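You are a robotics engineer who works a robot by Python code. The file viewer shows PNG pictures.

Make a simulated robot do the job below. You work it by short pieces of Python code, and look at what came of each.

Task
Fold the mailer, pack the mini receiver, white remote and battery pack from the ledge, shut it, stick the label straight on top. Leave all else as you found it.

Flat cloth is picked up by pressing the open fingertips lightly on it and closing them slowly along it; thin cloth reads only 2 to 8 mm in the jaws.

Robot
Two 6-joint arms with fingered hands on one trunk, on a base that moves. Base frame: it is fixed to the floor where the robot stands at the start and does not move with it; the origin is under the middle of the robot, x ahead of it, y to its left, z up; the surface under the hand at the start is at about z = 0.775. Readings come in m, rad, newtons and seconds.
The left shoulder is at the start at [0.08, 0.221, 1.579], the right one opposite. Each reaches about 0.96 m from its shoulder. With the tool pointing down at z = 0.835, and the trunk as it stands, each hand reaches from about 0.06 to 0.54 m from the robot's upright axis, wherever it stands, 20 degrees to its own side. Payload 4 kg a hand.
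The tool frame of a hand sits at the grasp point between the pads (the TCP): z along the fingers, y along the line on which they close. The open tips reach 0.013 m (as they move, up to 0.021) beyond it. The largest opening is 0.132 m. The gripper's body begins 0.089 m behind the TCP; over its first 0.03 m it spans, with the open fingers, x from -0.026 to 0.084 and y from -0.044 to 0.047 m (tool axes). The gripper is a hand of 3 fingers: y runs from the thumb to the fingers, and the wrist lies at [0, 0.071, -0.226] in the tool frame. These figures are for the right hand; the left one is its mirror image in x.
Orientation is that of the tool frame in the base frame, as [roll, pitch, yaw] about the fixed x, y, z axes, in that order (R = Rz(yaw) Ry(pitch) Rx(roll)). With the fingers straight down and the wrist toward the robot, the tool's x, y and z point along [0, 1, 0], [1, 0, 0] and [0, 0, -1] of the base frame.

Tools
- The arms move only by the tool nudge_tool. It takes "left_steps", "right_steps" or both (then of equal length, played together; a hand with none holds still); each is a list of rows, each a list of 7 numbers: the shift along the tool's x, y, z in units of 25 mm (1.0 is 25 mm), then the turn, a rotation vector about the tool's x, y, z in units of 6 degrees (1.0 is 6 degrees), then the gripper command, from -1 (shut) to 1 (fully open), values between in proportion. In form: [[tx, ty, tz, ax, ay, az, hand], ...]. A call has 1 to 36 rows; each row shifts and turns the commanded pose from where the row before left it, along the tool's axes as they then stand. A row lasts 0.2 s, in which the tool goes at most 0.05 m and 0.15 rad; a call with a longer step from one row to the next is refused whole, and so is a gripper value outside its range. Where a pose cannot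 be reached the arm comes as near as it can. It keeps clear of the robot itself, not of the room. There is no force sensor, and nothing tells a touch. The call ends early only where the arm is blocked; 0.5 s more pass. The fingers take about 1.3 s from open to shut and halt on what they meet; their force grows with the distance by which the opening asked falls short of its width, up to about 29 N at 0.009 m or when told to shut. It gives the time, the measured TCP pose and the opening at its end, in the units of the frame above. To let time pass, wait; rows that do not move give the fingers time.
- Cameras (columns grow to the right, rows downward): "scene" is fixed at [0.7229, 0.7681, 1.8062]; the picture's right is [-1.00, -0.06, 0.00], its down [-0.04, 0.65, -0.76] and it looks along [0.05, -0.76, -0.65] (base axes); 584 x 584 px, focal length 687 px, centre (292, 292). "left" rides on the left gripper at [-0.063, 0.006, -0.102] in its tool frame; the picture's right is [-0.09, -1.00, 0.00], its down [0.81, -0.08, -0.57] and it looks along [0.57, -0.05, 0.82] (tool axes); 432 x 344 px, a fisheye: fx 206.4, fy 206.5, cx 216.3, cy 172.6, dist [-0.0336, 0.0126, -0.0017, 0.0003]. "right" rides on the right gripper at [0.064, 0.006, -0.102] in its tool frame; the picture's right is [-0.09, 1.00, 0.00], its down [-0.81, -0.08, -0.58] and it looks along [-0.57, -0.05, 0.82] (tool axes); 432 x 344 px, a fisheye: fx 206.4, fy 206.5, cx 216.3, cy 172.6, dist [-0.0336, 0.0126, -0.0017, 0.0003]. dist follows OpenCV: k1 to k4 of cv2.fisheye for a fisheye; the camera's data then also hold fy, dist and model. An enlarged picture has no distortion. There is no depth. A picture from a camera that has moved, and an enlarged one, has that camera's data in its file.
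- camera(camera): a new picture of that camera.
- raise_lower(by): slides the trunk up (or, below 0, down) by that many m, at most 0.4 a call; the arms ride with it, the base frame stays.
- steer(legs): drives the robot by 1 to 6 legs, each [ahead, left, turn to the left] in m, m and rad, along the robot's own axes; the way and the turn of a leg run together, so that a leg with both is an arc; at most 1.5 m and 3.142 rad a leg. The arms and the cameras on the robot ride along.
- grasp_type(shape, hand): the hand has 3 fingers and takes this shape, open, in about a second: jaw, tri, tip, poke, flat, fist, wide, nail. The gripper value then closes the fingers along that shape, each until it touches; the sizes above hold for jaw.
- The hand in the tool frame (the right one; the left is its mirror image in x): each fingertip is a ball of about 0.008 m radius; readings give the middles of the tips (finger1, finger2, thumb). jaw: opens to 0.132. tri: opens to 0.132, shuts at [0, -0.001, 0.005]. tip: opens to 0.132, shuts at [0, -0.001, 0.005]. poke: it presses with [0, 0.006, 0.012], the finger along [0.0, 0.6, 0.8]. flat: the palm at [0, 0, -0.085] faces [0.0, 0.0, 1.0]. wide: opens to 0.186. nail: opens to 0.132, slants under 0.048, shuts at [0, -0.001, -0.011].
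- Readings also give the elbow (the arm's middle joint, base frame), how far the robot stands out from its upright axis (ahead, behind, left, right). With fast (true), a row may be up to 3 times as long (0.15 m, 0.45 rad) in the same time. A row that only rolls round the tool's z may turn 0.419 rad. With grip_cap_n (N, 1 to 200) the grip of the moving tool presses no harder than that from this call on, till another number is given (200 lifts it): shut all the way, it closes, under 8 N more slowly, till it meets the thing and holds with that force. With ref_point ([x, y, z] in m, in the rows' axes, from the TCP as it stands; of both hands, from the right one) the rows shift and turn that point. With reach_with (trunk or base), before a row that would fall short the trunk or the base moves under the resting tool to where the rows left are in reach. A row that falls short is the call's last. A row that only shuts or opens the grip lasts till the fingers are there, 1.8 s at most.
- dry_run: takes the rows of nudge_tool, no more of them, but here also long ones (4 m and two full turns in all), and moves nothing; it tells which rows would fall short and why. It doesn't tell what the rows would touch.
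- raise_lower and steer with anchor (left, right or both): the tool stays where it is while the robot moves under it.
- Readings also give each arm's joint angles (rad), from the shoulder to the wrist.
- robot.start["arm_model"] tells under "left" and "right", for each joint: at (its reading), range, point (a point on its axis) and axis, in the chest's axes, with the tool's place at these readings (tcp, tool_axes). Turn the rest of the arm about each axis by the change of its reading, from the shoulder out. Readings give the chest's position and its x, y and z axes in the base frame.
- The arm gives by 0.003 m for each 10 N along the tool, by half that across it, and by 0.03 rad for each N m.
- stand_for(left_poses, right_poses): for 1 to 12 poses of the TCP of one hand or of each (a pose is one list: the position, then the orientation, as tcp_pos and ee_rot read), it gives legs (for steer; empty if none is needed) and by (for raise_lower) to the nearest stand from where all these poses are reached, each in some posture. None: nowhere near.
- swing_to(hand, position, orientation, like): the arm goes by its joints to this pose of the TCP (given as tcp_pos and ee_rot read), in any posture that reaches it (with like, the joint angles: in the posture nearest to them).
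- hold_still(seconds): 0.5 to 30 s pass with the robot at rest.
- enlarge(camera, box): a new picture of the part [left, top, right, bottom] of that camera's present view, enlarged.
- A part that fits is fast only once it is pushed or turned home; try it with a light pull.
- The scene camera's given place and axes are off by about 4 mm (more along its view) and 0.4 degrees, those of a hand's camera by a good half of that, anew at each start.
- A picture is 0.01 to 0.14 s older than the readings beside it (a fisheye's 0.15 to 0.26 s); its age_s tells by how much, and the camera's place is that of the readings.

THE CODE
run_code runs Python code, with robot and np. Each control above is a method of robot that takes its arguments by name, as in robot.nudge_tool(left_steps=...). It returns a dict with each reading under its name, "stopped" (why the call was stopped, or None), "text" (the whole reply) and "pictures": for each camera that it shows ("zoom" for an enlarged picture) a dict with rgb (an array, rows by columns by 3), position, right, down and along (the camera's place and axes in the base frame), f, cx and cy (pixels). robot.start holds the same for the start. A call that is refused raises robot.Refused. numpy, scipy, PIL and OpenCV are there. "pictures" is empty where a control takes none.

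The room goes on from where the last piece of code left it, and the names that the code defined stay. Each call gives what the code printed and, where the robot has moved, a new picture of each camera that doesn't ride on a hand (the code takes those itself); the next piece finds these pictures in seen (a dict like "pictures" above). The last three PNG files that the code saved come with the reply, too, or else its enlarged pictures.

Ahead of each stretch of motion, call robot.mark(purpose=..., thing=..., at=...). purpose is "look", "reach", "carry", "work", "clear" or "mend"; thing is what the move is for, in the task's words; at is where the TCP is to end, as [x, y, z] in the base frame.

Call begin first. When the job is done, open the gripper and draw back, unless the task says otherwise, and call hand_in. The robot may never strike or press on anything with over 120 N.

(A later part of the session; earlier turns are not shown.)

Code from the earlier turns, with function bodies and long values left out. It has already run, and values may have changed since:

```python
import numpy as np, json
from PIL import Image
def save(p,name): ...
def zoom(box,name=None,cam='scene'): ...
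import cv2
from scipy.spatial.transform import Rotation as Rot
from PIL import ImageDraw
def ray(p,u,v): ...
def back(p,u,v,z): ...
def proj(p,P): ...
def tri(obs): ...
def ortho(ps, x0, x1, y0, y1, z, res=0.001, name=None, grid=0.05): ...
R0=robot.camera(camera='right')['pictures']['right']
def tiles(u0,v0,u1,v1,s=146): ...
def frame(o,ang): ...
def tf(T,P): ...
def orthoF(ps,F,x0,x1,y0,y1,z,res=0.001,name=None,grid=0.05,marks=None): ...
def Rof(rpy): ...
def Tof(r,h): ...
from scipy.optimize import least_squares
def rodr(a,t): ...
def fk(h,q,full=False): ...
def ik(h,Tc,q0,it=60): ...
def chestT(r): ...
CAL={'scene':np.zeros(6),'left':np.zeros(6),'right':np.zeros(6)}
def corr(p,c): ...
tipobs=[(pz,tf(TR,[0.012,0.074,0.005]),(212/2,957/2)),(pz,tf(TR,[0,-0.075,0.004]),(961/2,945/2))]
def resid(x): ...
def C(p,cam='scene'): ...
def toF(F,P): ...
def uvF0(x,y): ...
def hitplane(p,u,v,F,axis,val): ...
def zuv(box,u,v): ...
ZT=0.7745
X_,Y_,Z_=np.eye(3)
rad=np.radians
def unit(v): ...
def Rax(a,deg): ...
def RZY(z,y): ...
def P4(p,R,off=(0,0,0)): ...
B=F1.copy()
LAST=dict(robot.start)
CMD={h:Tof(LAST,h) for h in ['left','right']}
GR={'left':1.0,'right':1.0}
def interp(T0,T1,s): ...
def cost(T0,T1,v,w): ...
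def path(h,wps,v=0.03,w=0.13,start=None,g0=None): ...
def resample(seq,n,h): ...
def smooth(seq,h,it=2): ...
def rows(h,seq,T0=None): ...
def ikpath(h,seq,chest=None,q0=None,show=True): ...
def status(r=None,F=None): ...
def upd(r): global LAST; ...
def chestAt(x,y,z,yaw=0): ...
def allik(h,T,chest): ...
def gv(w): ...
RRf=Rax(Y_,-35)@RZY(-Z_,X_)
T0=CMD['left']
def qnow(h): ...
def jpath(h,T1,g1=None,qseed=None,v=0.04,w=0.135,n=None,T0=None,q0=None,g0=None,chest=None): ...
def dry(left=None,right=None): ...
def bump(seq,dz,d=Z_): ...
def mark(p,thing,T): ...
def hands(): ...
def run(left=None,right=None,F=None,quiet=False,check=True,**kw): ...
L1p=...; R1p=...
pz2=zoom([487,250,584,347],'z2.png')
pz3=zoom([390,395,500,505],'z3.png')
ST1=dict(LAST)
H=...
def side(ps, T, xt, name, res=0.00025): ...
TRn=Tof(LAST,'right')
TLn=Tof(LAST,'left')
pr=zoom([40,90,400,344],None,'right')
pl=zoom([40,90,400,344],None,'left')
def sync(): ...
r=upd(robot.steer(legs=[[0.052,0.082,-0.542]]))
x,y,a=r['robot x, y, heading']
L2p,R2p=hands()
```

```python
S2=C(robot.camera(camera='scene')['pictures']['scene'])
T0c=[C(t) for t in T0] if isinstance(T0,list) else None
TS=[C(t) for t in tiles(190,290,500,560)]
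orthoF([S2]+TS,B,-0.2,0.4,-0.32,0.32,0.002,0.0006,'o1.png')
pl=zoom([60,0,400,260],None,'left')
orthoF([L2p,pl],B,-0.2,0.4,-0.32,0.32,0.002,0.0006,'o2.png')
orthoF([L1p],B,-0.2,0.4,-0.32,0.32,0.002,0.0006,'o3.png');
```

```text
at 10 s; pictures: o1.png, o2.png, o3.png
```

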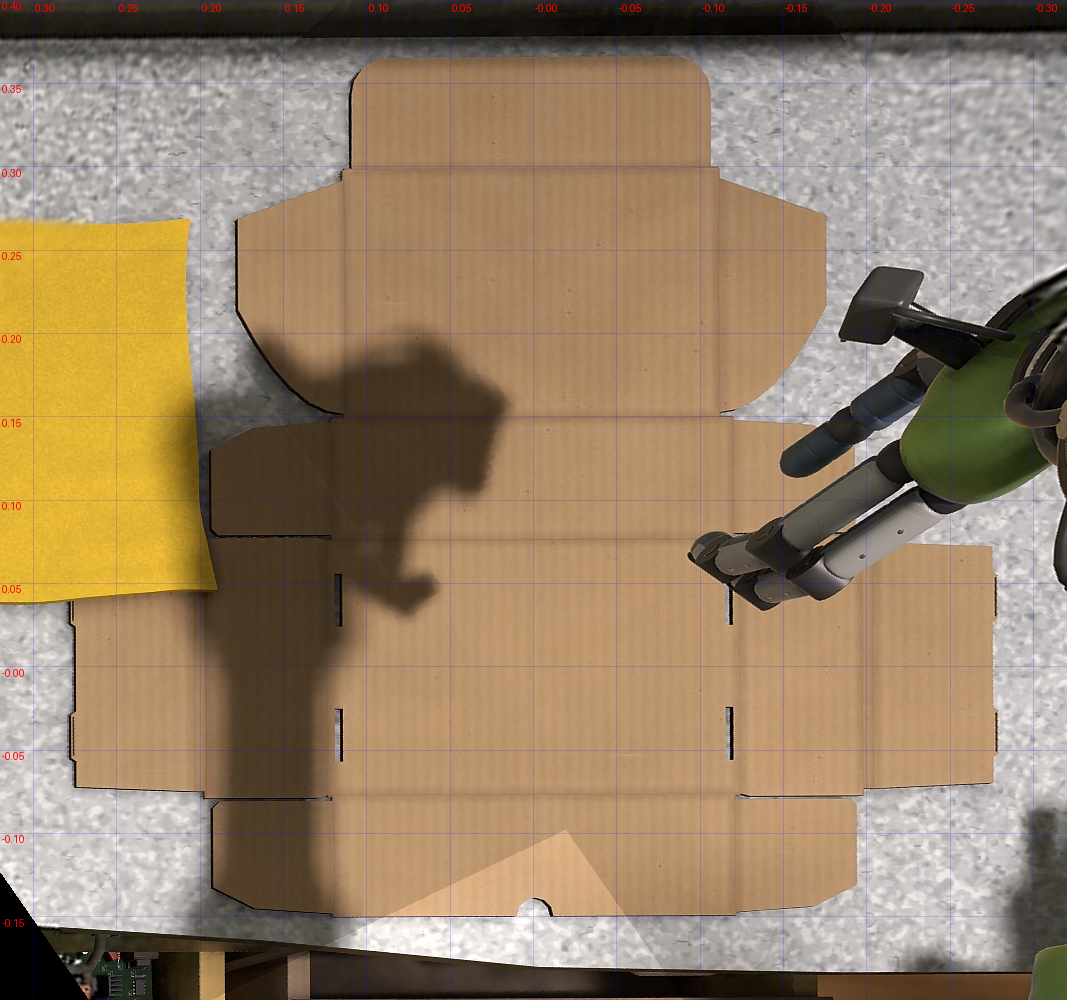

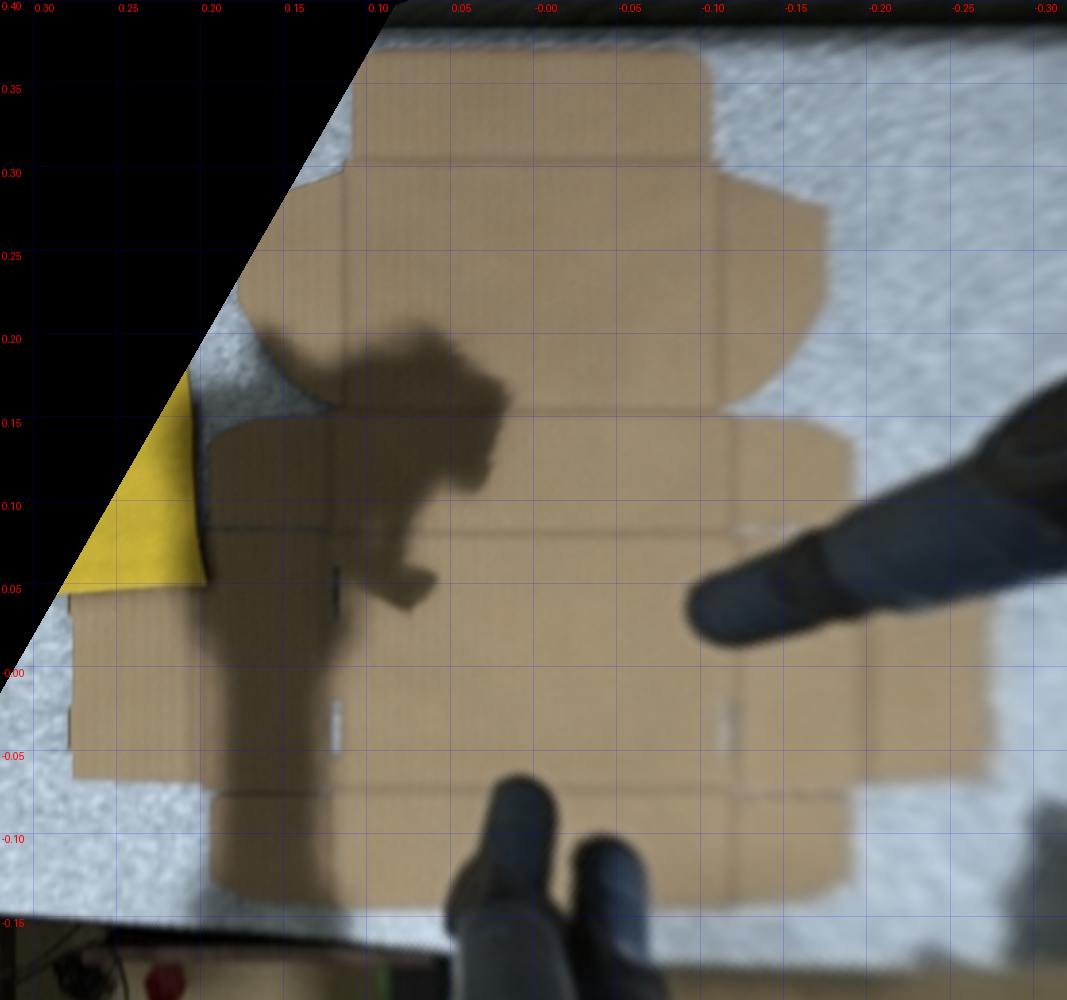

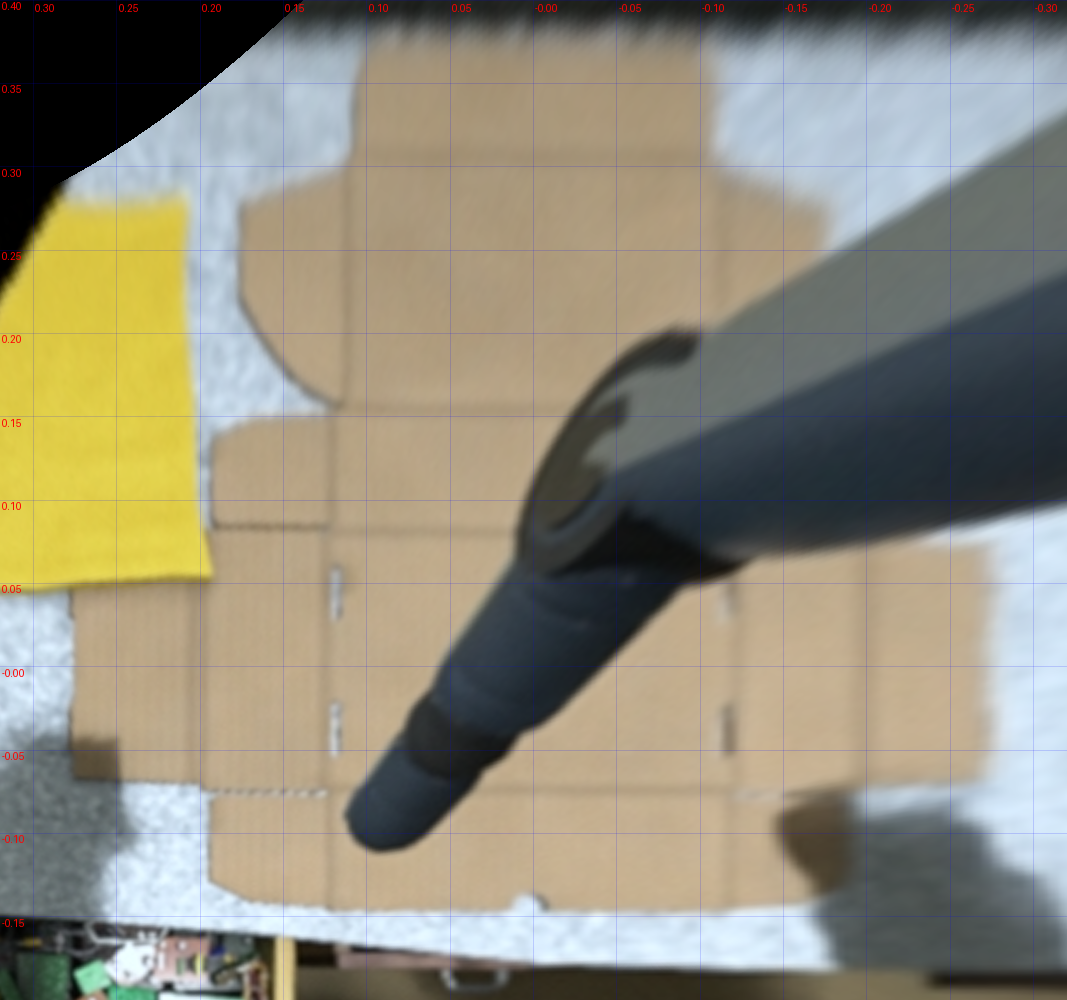

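```python
HX,HY,HH=0.0765,0.1245,0.073
def outline_segments():
    segs=[]
    half=[(-0.1495,0.015),(-0.1495,0.118),None,(-0.1475,0.125),(-0.1445,0.168),None,(-0.130,0.1935),(-0.084,0.1935),None,(-0.0745,0.206),(-0.072,0.272),None,(-0.02,0.275),(0.02,0.275),None,(0.072,0.272),(0.0745,0.21),None,(0.084,0.1935),(0.13,0.1935),None,(0.216,0.1765),(0.268,0.1765),None,(0.272,0.172),(0.291,0.118),None,(0.302,0.1075),(0.342,0.1075),None,(0.3655,0.085),(0.3655,0.0)]
    for a,b in zip(half[:-1],half[1:]):
        if a is None or b is None: continue
        a=np.array(a);b=np.array(b);L=np.linalg.norm(b-a);t=(b-a)/L;nrm=np.array([-t[1],t[0]])
        for s in np.linspace(0.05,0.95,max(2,int(L/0.008))):
            q=a+(b-a)*s
            segs.append((q,nrm));segs.append((q*[1,-1],nrm*[1,-1]))
    return segs
OS=outline_segments()
def samp(p,uv):
    return cv2.remap(p['rgb'],(uv[...,0]-0.5).astype(np.float32),(uv[...,1]-0.5).astype(np.float32),cv2.INTER_LINEAR).astype(float)
def find_edges(p,M,z=0.002,rng_=0.008):
    ss=np.linspace(-rng_,rng_,41);out=[]
    for q,nr in OS:
        P=tf(M,np.c_[q[None]+ss[:,None]*nr,np.full(41,z)]);uv=proj(p,P);h,w=p['rgb'].shape[:2]
        if uv.min()<3 or uv[:,0].max()>w-3 or uv[:,1].max()>h-3 or ((P-p['position'])@p['along']).min()<0.02: continue
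        c=samp(p,uv[None])[0];br=(c[:,0]-c[:,2])/(c.sum(1)+10)
        a,b=br[:5].mean(),br[-5:].mean()
        if not(0.07<a<0.22 and b<0.03 and c[-5:].mean()>90 and c[:5].mean()>70): continue
        if c.mean(1).min()<0.6*c[:5].mean(): continue
        d=c[:,0]-c[:,2];m=(d[:5].mean()+d[-5:].mean())/2;k=np.where((d[:-1]>=m)&(d[1:]<m))[0]
        if len(k)!=1: continue
        k=k[0];f=(d[k]-m)/(d[k]-d[k+1]);out.append((q,nr,uv[k]*(1-f)+uv[k+1]*f))
    return out
TSraw=tiles(190,290,500,560)
views=[('scene',t) for t in TSraw]+[('right',R0),('right',R1p),('right',R2p),('left',L1p),('left',L2p)]
obs=[(c,p_,find_edges(C(p_,c),B)) for c,p_ in views];print([len(o[2]) for o in obs])
def rays(p,UV): return np.array([ray(p,*uv) for uv in UV])
pre=[]
for c,p_,o in obs:
    if o:
        q=corr(p_,np.zeros(6));Bm=np.array([q['right'],q['down'],q['along']]).T
        pre.append((c,q['position'],Bm,rays(q,[k[2] for k in o])@Bm,np.array([k[0] for k in o]),np.array([k[1] for k in o])))
tipobs2=tipobs+[(pz2,tf(Tof(ST1,'right'),[0.0,-0.030,-0.0122]),(360,493)),(pz3,tf(Tof(ST1,'left'),[-0.012,0.030,0.005]),(359,515))]
def resid(x):
    cal={'scene':x[:6],'right':x[6:12],'left':x[12:18]};z=x[18];M=B@frame(x[19:21],x[21]);sc=x[22];gr=x[23]
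    r=list(x[:3]/[0.003,0.003,0.006])+list(x[3:6]/0.005)
    for k in (6,12): r+=list(x[k:k+3]/0.0015)+list(x[k+3:k+6]/0.003)
    r+=[(z-0.002)/0.004,(sc-1)/0.01,gr/0.001]
    for p_,P,uv in tipobs2: r+=list((proj(corr(p_,cal['scene']),P)-uv)/4)
    for c,pos,Bm,d,q,nr in pre:
        o=pos+Bm@cal[c][:3];D=d@(Bm@Rot.from_rotvec(cal[c][3:]).as_matrix()).T
        P=o+D*((ZT+z-o[2])/D[:,2])[:,None];P=toF(M,P)[:,:2]
        r+=list((((P-q*sc)*nr).sum(1)-gr)/0.003)
    return np.array(r)
x0=np.r_[CAL['scene'],CAL['right'],np.zeros(6),0.002,0,0,0,1,0]
s=least_squares(resid,x0,x_scale=0.003,loss='soft_l1');print(s.x,resid(s.x)[21:29],np.std(resid(s.x)[29:])*3)
```

```text
[23, 0, 15, 3, 17, 0, 50, 40, 48, 86, 67]
[-0.0047 -0.0011 -0.0012  0.0051 -0.0022  0.0058  0.002   0.0017  0.0006 -0.0018  0.0005 -0.0011 -0.0007  0.0001  0.0019 -0.0007 -0.0001 -0.0004  0.0003
  0.0012 -0.0006 -0.0023  1.0025 -0.0007] [-0.6741 -0.1329  0.1652 -0.957   1.8184  1.0251 -0.9276 -0.0795] 0.614851522876846
at 10 s; pictures: 081_zoom.png, 082_zoom.png, 083_zoom.png
```

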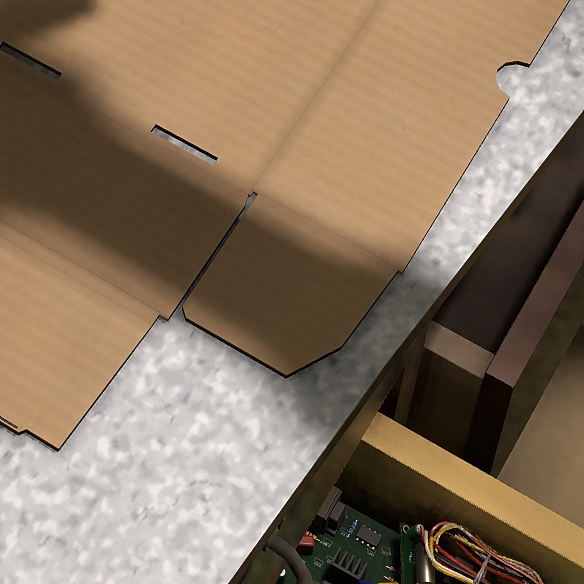

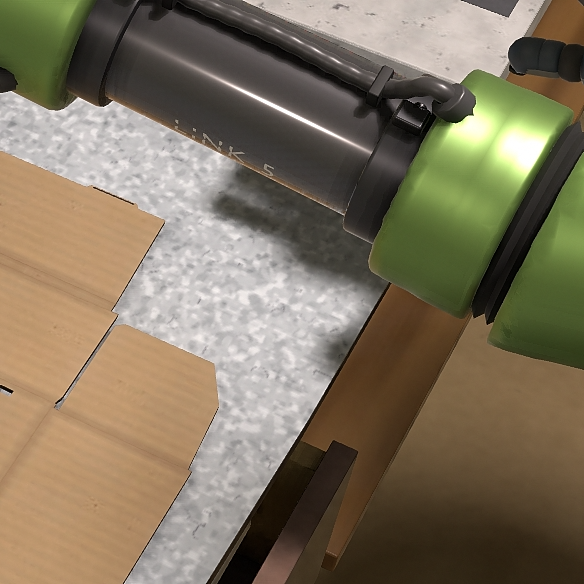

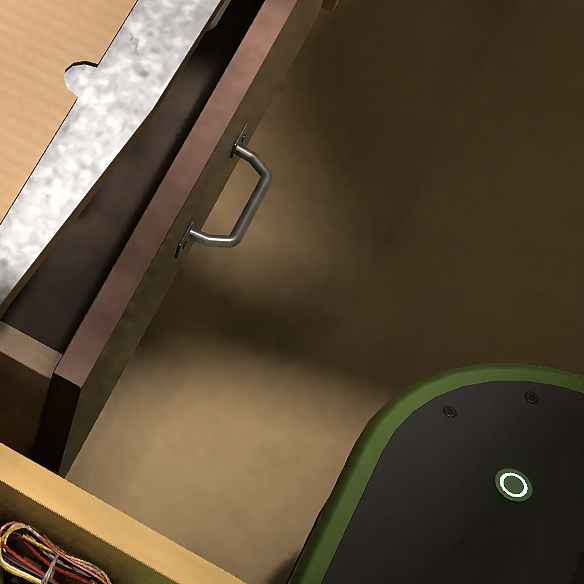

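```python
CAL['scene']=s.x[:6].copy();CAL['right']=s.x[6:12].copy();CAL['left']=s.x[12:18].copy()
M=B@frame(s.x[19:21],s.x[21])
from matplotlib.path import Path as MPath
```

```text
Traceback (most recent call last):
  File "code23", line 3, in <module>
    from matplotlib.path import Path as MPath
ModuleNotFoundError: No module named 'matplotlib'
at 10 s; pictures: none, as the robot has not moved
```

```python
def hinge(T,p,axis,deg):
    J=np.eye(4);J[:3,:3]=Rax(axis,deg);p=np.asarray(p,float);J[:3,3]=p-J[:3,:3]@p;return T@J
POLY={'base':[(-HX,-HY),(HX,-HY),(HX,HY),(-HX,HY)],
'front':[(-HX,-0.1215),(-HX,0.1215),(-0.1495,0.1215),(-0.1495,-0.1215)],
'back':[(HX,-0.1215),(HX,0.1215),(0.1495,0.1215),(0.1495,-0.1215)],
'lid':[(0.1495,-0.1125),(0.1495,0.1125),(0.2985,0.1125),(0.2985,-0.1125)],
'tuck':[(0.2985,-0.1075),(0.2985,0.1075),(0.348,0.1075),(0.36,0.101),(0.3655,0.088),(0.3655,-0.088),(0.36,-0.101),(0.348,-0.1075)]}
for sg,nm in ((1,'L'),(-1,'R')):
    f=lambda L:[(a,b*sg) for a,b in L]
    POLY['fe'+nm]=f([(-0.0795,0.1215),(-0.0795,0.189),(-0.084,0.1935),(-0.132,0.1935),(-0.1445,0.169),(-0.1475,0.1215)])
    POLY['be'+nm]=f([(0.0795,0.1215),(0.0795,0.189),(0.084,0.1935),(0.132,0.1935),(0.1445,0.169),(0.1475,0.1215)])
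    POLY['out'+nm]=f([(-0.0775,HY),(0.0775,HY),(0.0775,0.198),(-0.0775,0.198)])
    POLY['sp'+nm]=f([(-0.0745,0.198),(0.0745,0.198),(0.0745,0.2045),(-0.0745,0.2045)])
    POLY['in'+nm]=f([(-0.0745,0.2045),(0.0745,0.2045),(0.072,0.275),(0.055,0.275),(0.054,0.278),(0.026,0.278),(0.025,0.275),(-0.025,0.275),(-0.026,0.278),(-0.054,0.278),(-0.055,0.275),(-0.072,0.275)])
    POLY['dust'+nm]=f([(0.151,0.1125),(0.156,0.128),(0.170,0.146),(0.19,0.162),(0.213,0.1765),(0.270,0.1765),(0.2925,0.1125)])
def polypts(poly,d=0.004):
    a=np.array(poly,np.float32);lo,hi=a.min(0),a.max(0)
    pts=[(x,y) for x in np.arange(lo[0],hi[0],d) for y in np.arange(lo[1],hi[1],d) if cv2.pointPolygonTest(a*1000,(float(x*1000),float(y*1000)),False)>=0]
    for p0,p1 in zip(a,np.roll(a,-1,0)):
        pts+=[tuple(p0+(p1-p0)*t) for t in np.linspace(0,1,int(np.linalg.norm(p1-p0)/0.003)+2)]
    return np.c_[np.array(pts),np.zeros(len(pts))]
PTS={k:polypts(v) for k,v in POLY.items()}
ANG={k:0.0 for k in POLY if k!='base'}
def panels(a=None,Mf=None):
    a={**ANG,**(a or {})};T={'base':(M if Mf is None else Mf)}
    T['front']=hinge(T['base'],[-HX,0,0],Y_,a['front']);T['back']=hinge(T['base'],[HX,0,0],-Y_,a['back'])
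    T['lid']=hinge(T['back'],[0.1495,0,0],-Y_,a['lid']);T['tuck']=hinge(T['lid'],[0.2985,0,0],-Y_,a['tuck'])
    for sg,nm in ((1,'L'),(-1,'R')):
        ax=X_*sg
        T['fe'+nm]=hinge(T['front'],[0,0.1215*sg,0],ax,a['fe'+nm]);T['be'+nm]=hinge(T['back'],[0,0.1215*sg,0],ax,a['be'+nm])
        T['out'+nm]=hinge(T['base'],[0,HY*sg,0],ax,a['out'+nm]);T['sp'+nm]=hinge(T['out'+nm],[0,0.198*sg,0],ax,a['sp'+nm])
        T['in'+nm]=hinge(T['sp'+nm],[0,0.2045*sg,0],ax,a['in'+nm]);T['dust'+nm]=hinge(T['lid'],[0,0.1125*sg,0],ax,a['dust'+nm])
    return T
def two(b,t,l1,l2,sg):
    b=np.array(b);t=np.array(t);d=np.linalg.norm(t-b);d=min(d,l1+l2-1e-4);a=(l1*l1-l2*l2+d*d)/(2*d);hh=np.sqrt(max(l1*l1-a*a,0));u=unit(t-b)
    return b+a*u+hh*sg*np.array([u[1],-u[0]])
SHAPE={'left':'jaw','right':'nail'}
def tipsyz(shape,w):
    z=0.005 if shape!='nail' else np.interp(w,[0.048,0.085],[-0.0115,0.005])
    return (w/2+0.008,z),(-w/2-0.0095,z-0.0007)
def caps(h,T,g,shape=None,q=None,chest=None):
    shape=shape or SHAPE[h];w=(g+1)/2*0.132;m=1 if h=='right' else -1;ft,tt=tipsyz(shape,w);cs=[]
    for x in (0.012,-0.012):
        b=(0.025,-0.090)
        if shape=='nail' and w<0.06:
            j2=np.array(ft)+0.018*np.array([0.91,-0.41]);k=two(b,j2,0.053,0.034,1)
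        else:
            k=two(b,ft,0.053,0.054,1);j2=k+(np.array(ft)-k)*0.64
        P=[np.r_[x,p_] for p_ in (b,k,j2,ft)]
        cs+=[('f1',P[0],P[1],0.0105),('f2',P[1],P[2],0.0095),('ftip',P[2],P[3],0.008)]
    b=(-0.030,-0.090);k=two(b,tt,0.053,0.055,-1);j2=k+(np.array(tt)-k)*0.6;P=[np.r_[0,p_] for p_ in (b,k,j2,tt)]
    cs+=[('t1',P[0],P[1],0.011),('t2',P[1],P[2],0.0095),('ttip',P[2],P[3],0.008)]
    cs+=[('palm',[0,-0.018,-0.112],[0,0.018,-0.112],0.029),('palm2',[0,-0.005,-0.135],[0,0.01,-0.135],0.034),('cam',[0.069*m,0.006,-0.109],[0.072*m,0.006,-0.113],0.017),('brk',[0.03*m,0.006,-0.135],[0.07*m,0.006,-0.113],0.009),
         ('neck',[0,0.02,-0.165],[0,0.071,-0.226],0.04),('wrist',[0,0.071,-0.226],[0,0.071,-0.2261],0.064)]
    cs=[(n,tf(T,a),tf(T,b),r) for n,a,b,r in cs]
    if q is not None:
        chest=chestT(LAST) if chest is None else chest;_,pts,_=fk(h,q,True);pts=tf(chest,pts)
        cs+=[('fore',pts[5],pts[4],0.05),('elbow',pts[4],pts[3],0.065)]
    return cs
def segd(P,a,b):
    ab=b-a;t=np.clip((P-a)@ab/max(ab@ab,1e-12),0,1);return np.linalg.norm(P-a-t[:,None]*ab,axis=1)
def boxpts(x0,x1,y0,y1,z0,z1,d=0.01):
    g=np.stack(np.meshgrid(np.linspace(x0,x1,int((x1-x0)/d)+2),np.linspace(y0,y1,int((y1-y0)/d)+2),np.linspace(z0,z1,int((z1-z0)/d)+2),indexing='ij'),-1)
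    m=np.zeros(g.shape[:3],bool);m[[0,-1]]=1;m[:,[0,-1]]=1;m[:,:,[0,-1]]=1;return tf(B,g[m])
ENV={'ledge':boxpts(0.17,0.38,-0.54,0.335,0.345,0.368,0.015),'rtable':boxpts(-0.19,0.38,-0.5,-0.425,0.0,0.04,0.012),
     'drawer':boxpts(-0.205,-0.18,-0.21,0.125,-0.12,-0.035,0.008)}
def clear(h,seq,angs=None,other=None,thr=0.012,skip=(),chest=None,q0=None,env=True,shape=None):
    Q,E=ikpath(h,seq,chest=chest,q0=q0);best={}
    for i,(T,g) in enumerate(seq):
        a=angs[i] if isinstance(angs,list) else angs
        PT=panels(a);W={k:tf(PT[k],PTS[k]) for k in PT if k not in skip}
        if env: W.update(ENV)
        cs=caps(h,T,g,shape,Q[i],chest)
        if other is not None:
            o=other[min(i,len(other)-1)] if isinstance(other,list) else other
            oh='left' if h=='right' else 'right'
            for n2,a2,b2,r2 in caps(oh,o[0],o[1]):
                W[('O',n2,r2,len(W))]=a2+(b2-a2)*np.linspace(0,1,8)[:,None]
        for n,a_,b_,r in cs:
            for e in (a_,b_):
                eb=toF(B,e)
                if eb[0]>-0.183-r*0.5 and eb[2]-r<best.get((n,'table'),(thr,))[0]: best[(n,'table')]=(eb[2]-r,i)
            for k,P in W.items():
                d=segd(P,a_,b_).min()-r
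                if isinstance(k,tuple): d-=k[2];k='other '+k[1]
                if d<best.get((n,k),(thr,))[0]: best[(n,k)]=(d,i)
    print('  '+'; '.join('%s-%s %.0f@%d'%(k[0],k[1],v[0]*1000,v[1]) for k,v in sorted(best.items(),key=lambda kv:kv[1][0])))
    return Q
def overlay(p,a=None,name='ov.png',hands_=False,sc=1,Mf=None,only=None):
    I=Image.fromarray(p['rgb']);I=I.resize((I.width*sc,I.height*sc),Image.BICUBIC);d=ImageDraw.Draw(I,'RGBA');PT=panels(a,Mf)
    for k,poly in POLY.items():
        if only and k not in only: continue
        P=np.c_[np.array(poly+poly[:1]),np.zeros(len(poly)+1)];P=np.concatenate([P[i]+(P[i+1]-P[i])*np.linspace(0,1,8)[:,None] for i in range(len(P)-1)])
        W=tf(PT[k],P)
        if ((W-p['position'])@p['along']).min()<0.005 and p.get('model')!='fisheye': continue
        d.line([tuple(x) for x in proj(p,W)*sc],fill=(0,255,255,170))
    I.save(name)
def flapang(th,r,off,side):
    """point at radius r along a flap raised by th deg, off = distance on its outer side; returns (outward s, z)"""
    c,s_=np.cos(rad(th)),np.sin(rad(th));return r*c+off*s_, r*s_-off*c
THUMB=lambda shape,w:np.r_[0,tipsyz(shape,w)[1]]
FING=lambda shape,w:np.r_[0,tipsyz(shape,w)[0]]
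M0=M.copy();M1=B@frame([-0.09,-0.05],-0.002)
RLh=RZY(-Z_,[np.cos(rad(145)),np.sin(rad(145)),0])
def front_seq(Mf,ths,y=-0.06,r=0.058,w=0.04):
    out=[]
    for th in ths:
        s_,z=flapang(th,r,0.0095,0);tilt=np.interp(th,[0,60,120],[35,25,15])
        out.append((Mf@P4([-HX-s_,y,z],Rax(Y_,-tilt)@RZY(-Z_,X_),THUMB('nail',w)),gv(w)))
    return out
M=M1
ths=list(range(-5,126,10))
Lhold=M1@P4([0.04,0.06,0.013],RLh)
for zc in (1.48,1.42,1.36,1.3):
    ch=chestT(LAST);ch[2,3]=zc;print(zc)
    clear('right',front_seq(M1,ths),[{'front':max(t,0)} for t in ths],other=(Lhold,gv(0.045)),chest=ch)
    print(' dust',[q.round(2).tolist() for q in allik('right',M1@P4([0.235,-0.17,0],Rax(X_,10)@RZY(-Z_,-Y_)),ch)],[q.round(2).tolist() for q in allik('right',M1@P4([0.235,-0.17,0],Rax(X_,10)@RZY(-Z_,Y_)),ch)])
    print(' left',[q.round(2).tolist() for q in allik('left',M0@P4([0.04,0.06,0.013],RLh),ch)])
M=M0
```

```text
1.48
right 14 rows; max err 0.0000 margins [0.96 1.02 0.97 2.61 0.13 2.11] maxstep 0.06 q_end [-0.61  0.16  0.    1.35  0.25 -1.87  0.63]
  ttip-front -1@1; t2-front 0@1; ftip-table 10@0; ftip-front 10@0
 dust [] []
 left [[0.04, 0.21, 0.0, 1.15, -2.6, 0.85, -0.91], [0.04, 0.21, 0.0, 1.15, 0.55, -0.85, 2.23]]
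1.42
right 14 rows; max err 0.0126 margins [0.96 0.99 0.78 2.59 0.   2.1 ] maxstep 0.05 q_end [-0.61  0.15  0.    1.54  0.27 -2.01  0.69]
  ttip-front -1@1; t2-front 0@1; ftip-table 10@0; ftip-front 10@0
 dust [] []
 left [[0.04, 0.17, 0.0, 1.38, -2.67, 1.02, -0.79], [0.04, 0.17, 0.0, 1.38, 0.48, -1.02, 2.35]]
1.36
right 14 rows; max err 0.0667 margins [0.96 0.98 0.62 2.56 0.   2.09] maxstep 0.05 q_end [-0.6   0.17  0.    1.71  0.31 -2.01  0.74]
  ttip-front -1@1; t2-front 0@1; ftip-table 10@0; ftip-front 10@0
 dust [[-0.05, 0.78, 0.0, 0.5, 0.9, -1.35, 1.37], [-0.05, 0.78, 0.0, 0.5, -2.24, 1.35, -1.77]] [[-0.28, 0.92, 0.0, 0.29, -0.51, -1.39, -1.16], [-0.28, 0.92, 0.0, 0.28, 2.63, 1.39, 1.98]]
 left [[0.04, 0.16, 0.0, 1.56, -2.71, 1.18, -0.7], [0.04, 0.16, 0.0, 1.56, 0.44, -1.18, 2.44]]
1.3
right 14 rows; max err 0.1268 margins [0.96 1.   0.47 2.5  0.   2.07] maxstep 0.05 q_end [-0.59  0.22  0.    1.86  0.36 -2.01  0.82]
  ttip-front -1@1; t2-front 0@1; ftip-table 10@0; ftip-front 10@0
 dust [[-0.05, 0.68, 0.0, 0.86, 0.87, -1.51, 1.58], [-0.05, 0.68, 0.0, 0.86, -2.27, 1.51, -1.56]] [[-0.28, 0.77, 0.0, 0.77, -0.51, -1.68, -1.32], [-0.28, 0.77, 0.0, 0.77, 2.64, 1.68, 1.82]]
 left [[0.04, 0.19, 0.0, 1.71, -2.73, 1.33, -0.63], [0.04, 0.19, 0.0, 1.71, 0.41, -1.33, 2.51]]
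at 10 s; pictures: none, as the robot has not moved
```

```python
Lh0=M0@P4([0.04,0.06,0.0135],RLh)
mark('reach','mailer',Lh0)
r=upd(robot.raise_lower(by=-0.14));sync();status()
sl=path('left',[(M0@P4([0.04,0.06,0.028],RLh),None,0.02),(Lh0,None,0.005)])
Rpre=M1@P4([-0.185,-0.06,-0.012],RRf,THUMB('nail',0.04))
Rmid=M1@P4([-0.20,-0.15,0.02],RRf,THUMB('nail',0.04))
sr=resample(path('right',[(Rmid,None)]),len(sl),'right')
clear('right',sr);run(sl,sr)
```

```text
left tcp [0.0144 0.0324 0.0555] meas-cmd(mm) [0. 0. 0.] ang 0.00 w 0.046 tips [[-0.0032, 0.0597, 0.0509], [-0.0168, 0.0398, 0.0501], [0.0403, 0.0145, 0.0506]]
right tcp [-0.1817 -0.2979  0.0399] meas-cmd(mm) [0. 0. 0.] ang 0.00 w 0.04 tips [[-0.1647, -0.2858, 0.0661], [-0.165, -0.3098, 0.0649], [-0.2136, -0.297, 0.0327]]
stopped None clock 12.6
right 6 rows; max err 0.0000 margins [0.99 0.68 0.57 2.79 0.38 2.13] maxstep 0.10 q_end [-0.88 -0.46  0.    1.97  0.07 -1.57  0.88]
  
left tcp [0.0412 0.059  0.018 ] meas-cmd(mm) [-0.2 -0.3  4.5] ang 0.25 w 0.0441 tips [[0.0223, 0.0866, 0.0126], [0.0086, 0.067, 0.0127], [0.0669, 0.0405, 0.0145]]
right tcp [-0.2592 -0.1989  0.0271] meas-cmd(mm) [-0.1  0.8  0.2] ang 0.31 w 0.04 tips [[-0.2422, -0.1868, 0.0533], [-0.2425, -0.2108, 0.0521], [-0.291, -0.198, 0.0199]]
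stopped None clock 15.1
at 15 s; pictures: scene
```

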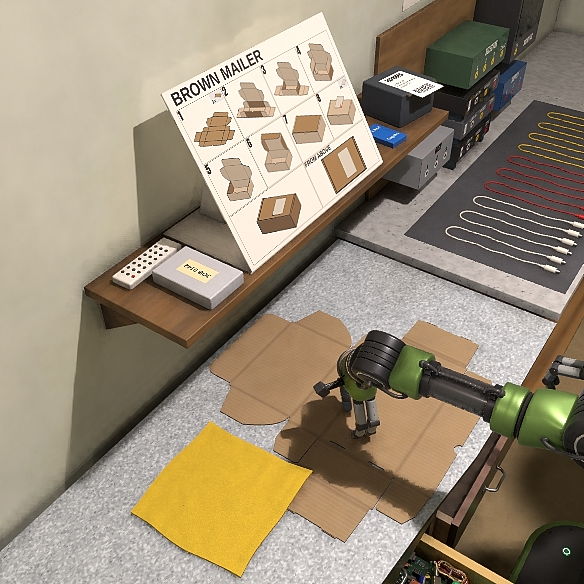

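```python
print(LAST['text'])
L3p,R3p=hands();ST3=dict(LAST)
overlay(C(L3p,'left'),name='l.png',sc=2)
zoom([130,90,330,250],'z1.png','left')
zoom([315,360,415,460],'z2.png');
```

```text
clock: 15.1
left_tcp_pos: [0.6677, -0.0679, 0.7925]
left_ee_rot: [3.142, 0.004, -2.725]
left_gripper_width: 0.0441
left_shape: jaw
left_fingertips: [[-0.0118, 0.0313, 0.0054], [0.0122, 0.0313, 0.0052], [0.0004, -0.0317, 0.0035]]
left_joint angles: [0.037, 0.173, 0.0, 1.339, 0.483, -0.976, 2.332]
left_elbow: [0.3408, 0.1603, 1.0746]
right_tcp_pos: [0.2773, -0.1335, 0.8016]
right_ee_rot: [2.529, -0.001, 1.021]
right_gripper_width: 0.04
right_shape: nail
right_fingertips: [[0.0122, 0.0289, -0.0117], [-0.0118, 0.0281, -0.0108], [0.0006, -0.0302, -0.0124]]
right_joint angles: [-0.894, -0.466, 0.0, 1.972, 0.068, -1.559, 0.892]
right_elbow: [-0.1042, -0.2111, 1.0846]
left joints allow a turn about the tool's z of: [5.585, -0.349]
right joints allow a turn about the tool's z of: [1.571, -4.189]
trunk travel left (down, up): [-0.691, 0.149]
robot x, y, heading: [0.0707, 0.0639, -0.549]
stands out: [0.642, 0.29, 0.297, 0.403]
chest position: [0.0711, 0.0635, 1.4385]
chest axes: [[0.8537, -0.5208, 0.0001], [0.5208, 0.8537, 0.0004], [-0.0003, -0.0003, 1.0]]
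at 15 s; pictures: l.png, z1.png, z2.png
```

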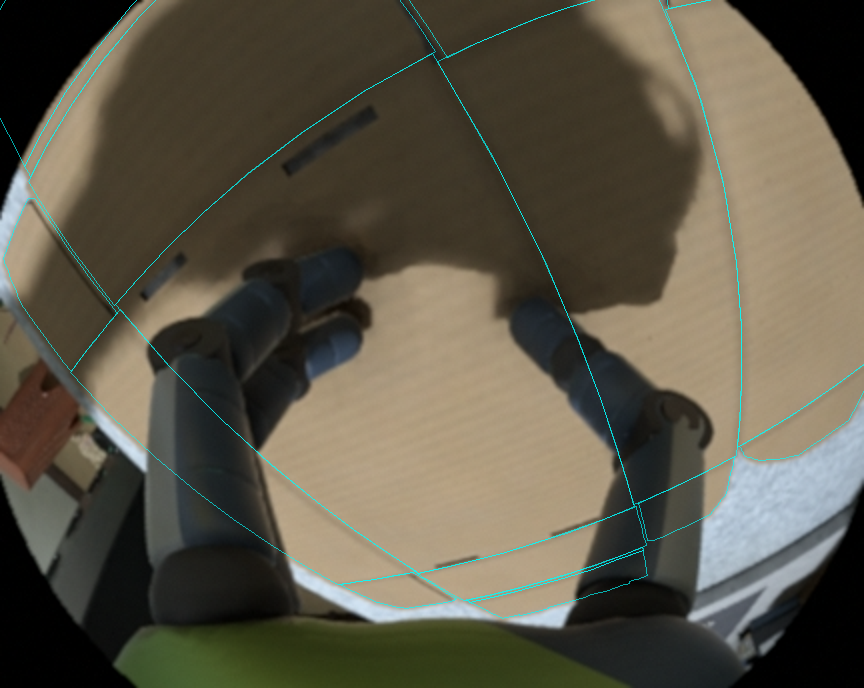

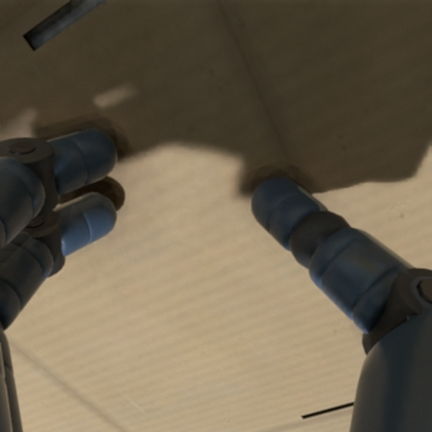

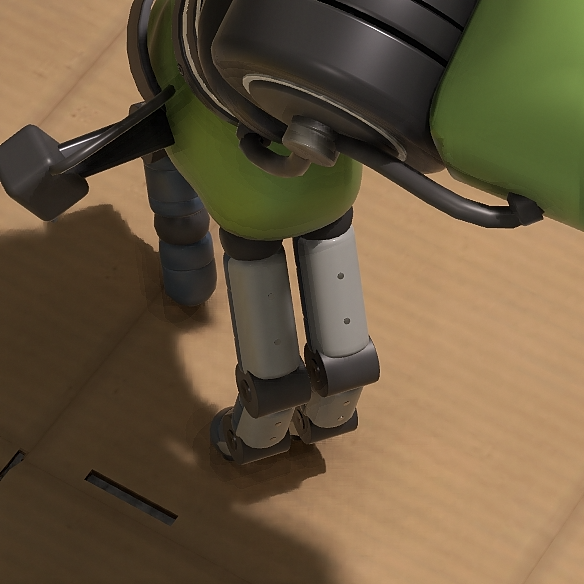

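```python
Lh0b=M0@P4([0.04,0.06,0.0155],RLh);Lh1=M1@P4([0.04,0.06,0.0155],RLh)
mark('carry','mailer',Lh1)
sl=smooth(path('left',[(Lh0b,None),(Lh1,None,0.011),(Lh1,None)]),'left',1)
Rpre=M1@P4([-0.180,-0.06,-0.010],RRf,THUMB('nail',0.04))
Rp0=M1@P4([-0.190,-0.08,0.010],RRf,THUMB('nail',0.04))
sr=resample(smooth(path('right',[(Rp0,None),(Rpre,None,0.01)],v=0.015),'right'),len(sl),'right')
run(sl,sr)
def look(a=None,box=None,sc=2):
    global Lp,Rp,Sp
    Lp,Rp=hands();Lp=C(Lp,'left');Rp=C(Rp,'right')
    Sp=C(zoom(box or [290,300,540,550]))
    overlay(Sp,a,'s.png',sc=2);overlay(Lp,a,'l.png',sc=sc);overlay(Rp,a,'r.png',sc=sc)
M=M1.copy();M[2,3]+=0.002
look()
```

```text
left tcp [-0.0472  0.0106  0.0193] meas-cmd(mm) [2.7 0.6 3.8] ang 0.35 w 0.0449 tips [[-0.0645, 0.0377, 0.0141], [-0.0798, 0.0186, 0.014], [-0.0209, -0.0083, 0.0156]]
right tcp [-0.2372 -0.1103 -0.005 ] meas-cmd(mm) [ 1.7 -0.6 -1.9] ang 0.21 w 0.04 tips [[-0.2202, -0.0982, 0.0212], [-0.2205, -0.1222, 0.02], [-0.2691, -0.1095, -0.0122]]
stopped None clock 18.8
at 19 s; pictures: scene, s.png, l.png, r.png
```

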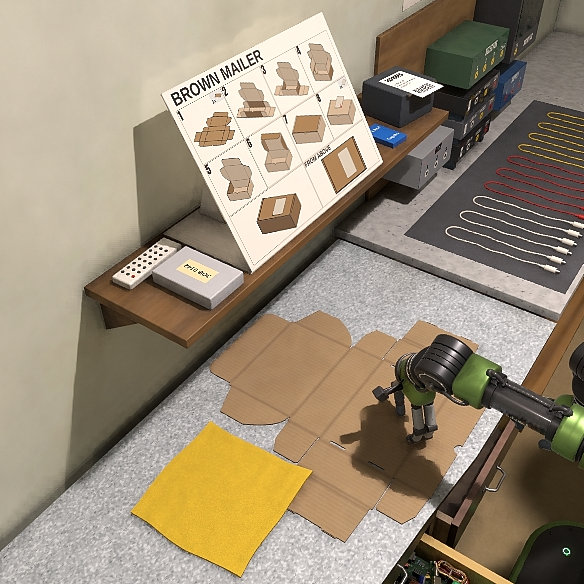

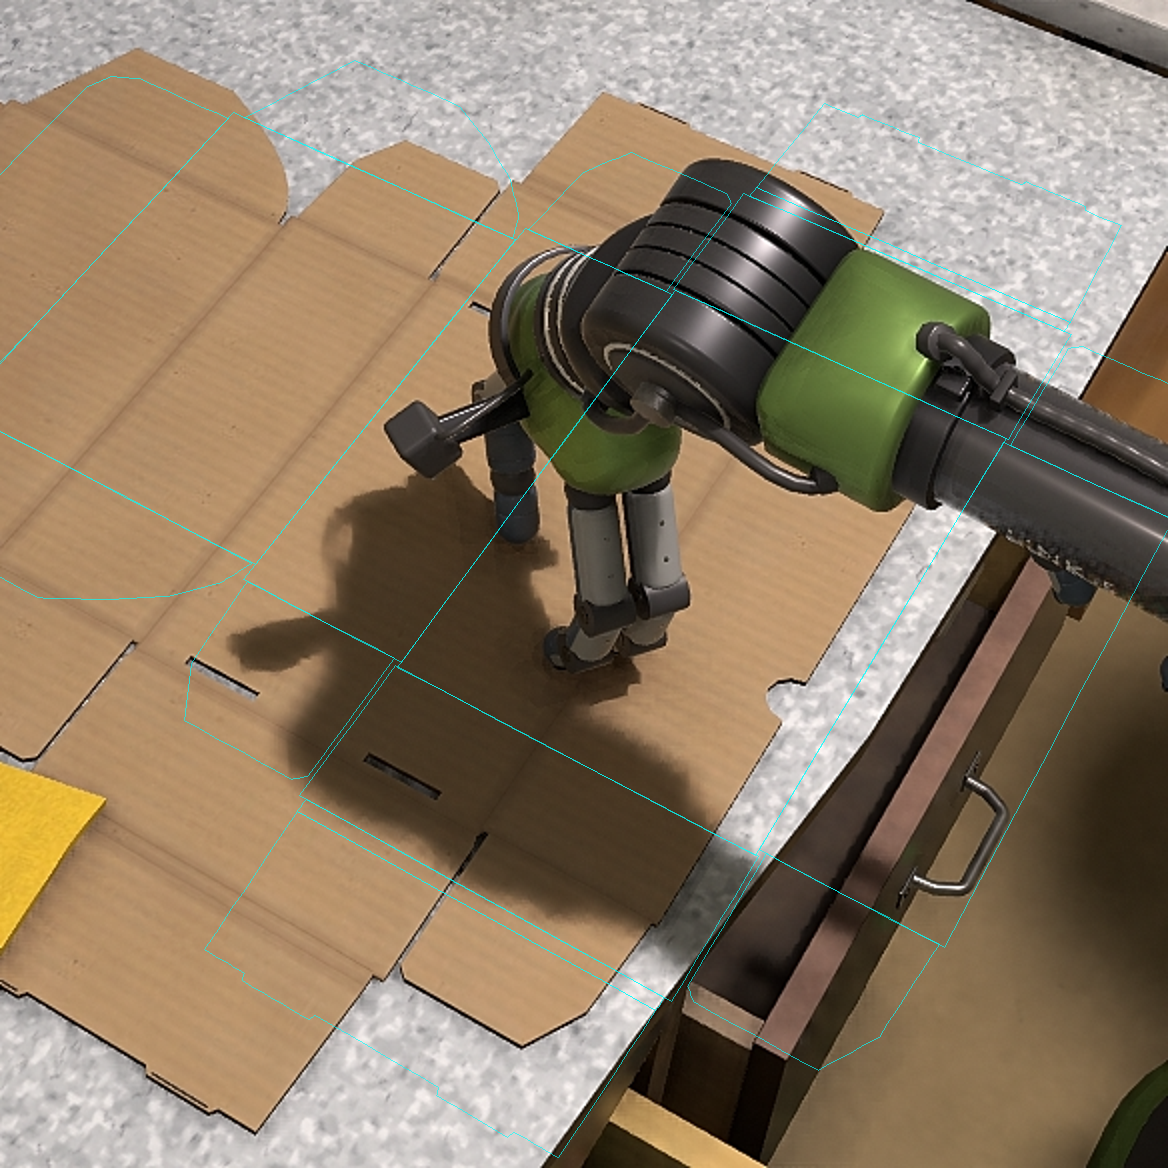

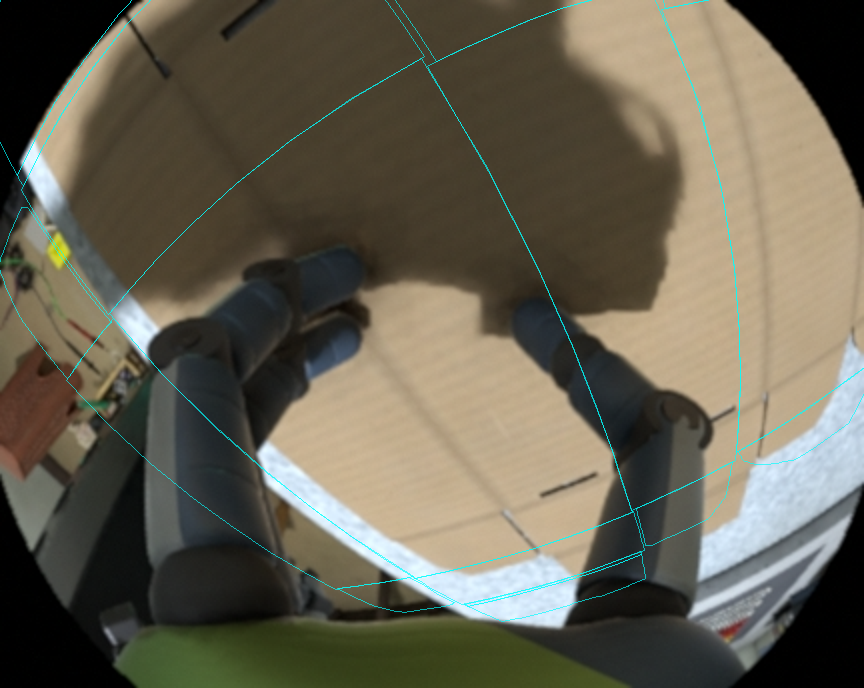

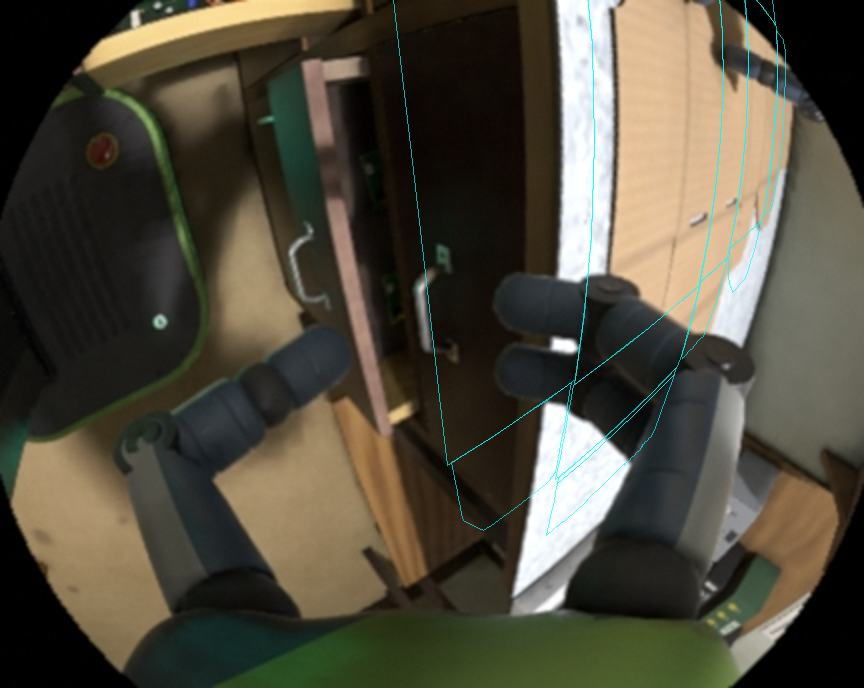

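```python
HOLD={}
_run0=run
def run(left=None,right=None,F=None,quiet=False,check=True,**kw):
    S={h:list(s) for h,s in (('left',left),('right',right)) if s}
    n=max(len(s) for s in S.values())
    for h in S:
        S[h]+= [S[h][-1]]*(n-len(S[h]))
        if check:
            Q,E=ikpath(h,S[h],show=False)
            if E.max()>0.003: raise RuntimeError('%s not reachable at row %d: %.4f q=%s'%(h,E.argmax(),E.max(),Q[E.argmax()]))
    k=int(np.ceil(n/36));m=int(np.ceil(n/k))
    for i in range(0,n,m):
        a={h+'_steps':rows(h,S[h][i:i+m],Tof(LAST,h)) for h in S}   # a call starts from the measured pose
        r=upd(robot.nudge_tool(**a,**kw))
        for h in S: CMD[h],GR[h]=S[h][i:i+m][-1]
        extra=[l for l in r['text'].split('\n') if not any(l.startswith(k_) for k_ in ('clock','left_','right_','trunk travel','robot x','stands','chest','left joints allow','right joints allow'))]
        if extra: print('NOTE',extra)
        if r['stopped'] or 'out of reach' in r['text']:
            print('STOPPED',r['stopped']);status(F=F)
            for h in S: CMD[h]=Tof(r,h)
            raise RuntimeError('stopped')
    if not quiet: status(F=F)
    return r
sync()
Lh0b=M0@P4([0.04,0.06,0.0145],RLh);Lh1=M1@P4([0.04,0.06,0.0145],RLh)
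mark('mend','mailer',Lh1)
sl=path('left',[(M0@P4([0.0,0.035,0.028],RLh),None,0.025),(M0@P4([0.04,0.06,0.024],RLh),None,0.025),(Lh0b,None,0.005),(Lh0b,None),(Lh1,None,0.011)])
run(sl)
look()
```

```text
left tcp [-0.0483  0.0107  0.0176] meas-cmd(mm) [1.6 0.8 3.1] ang 0.51 w 0.0446 tips [[-0.0668, 0.0388, 0.0134], [-0.0801, 0.0185, 0.0123], [-0.0236, -0.0069, 0.0134]]
right tcp [-0.2386 -0.1085 -0.006 ] meas-cmd(mm) [-1.4  1.7 -1. ] ang 0.00 w 0.04 tips [[-0.2216, -0.0965, 0.0202], [-0.2219, -0.1205, 0.019], [-0.2705, -0.1078, -0.0132]]
stopped None clock 22.9
at 23 s; pictures: scene, s.png, l.png, r.png
```

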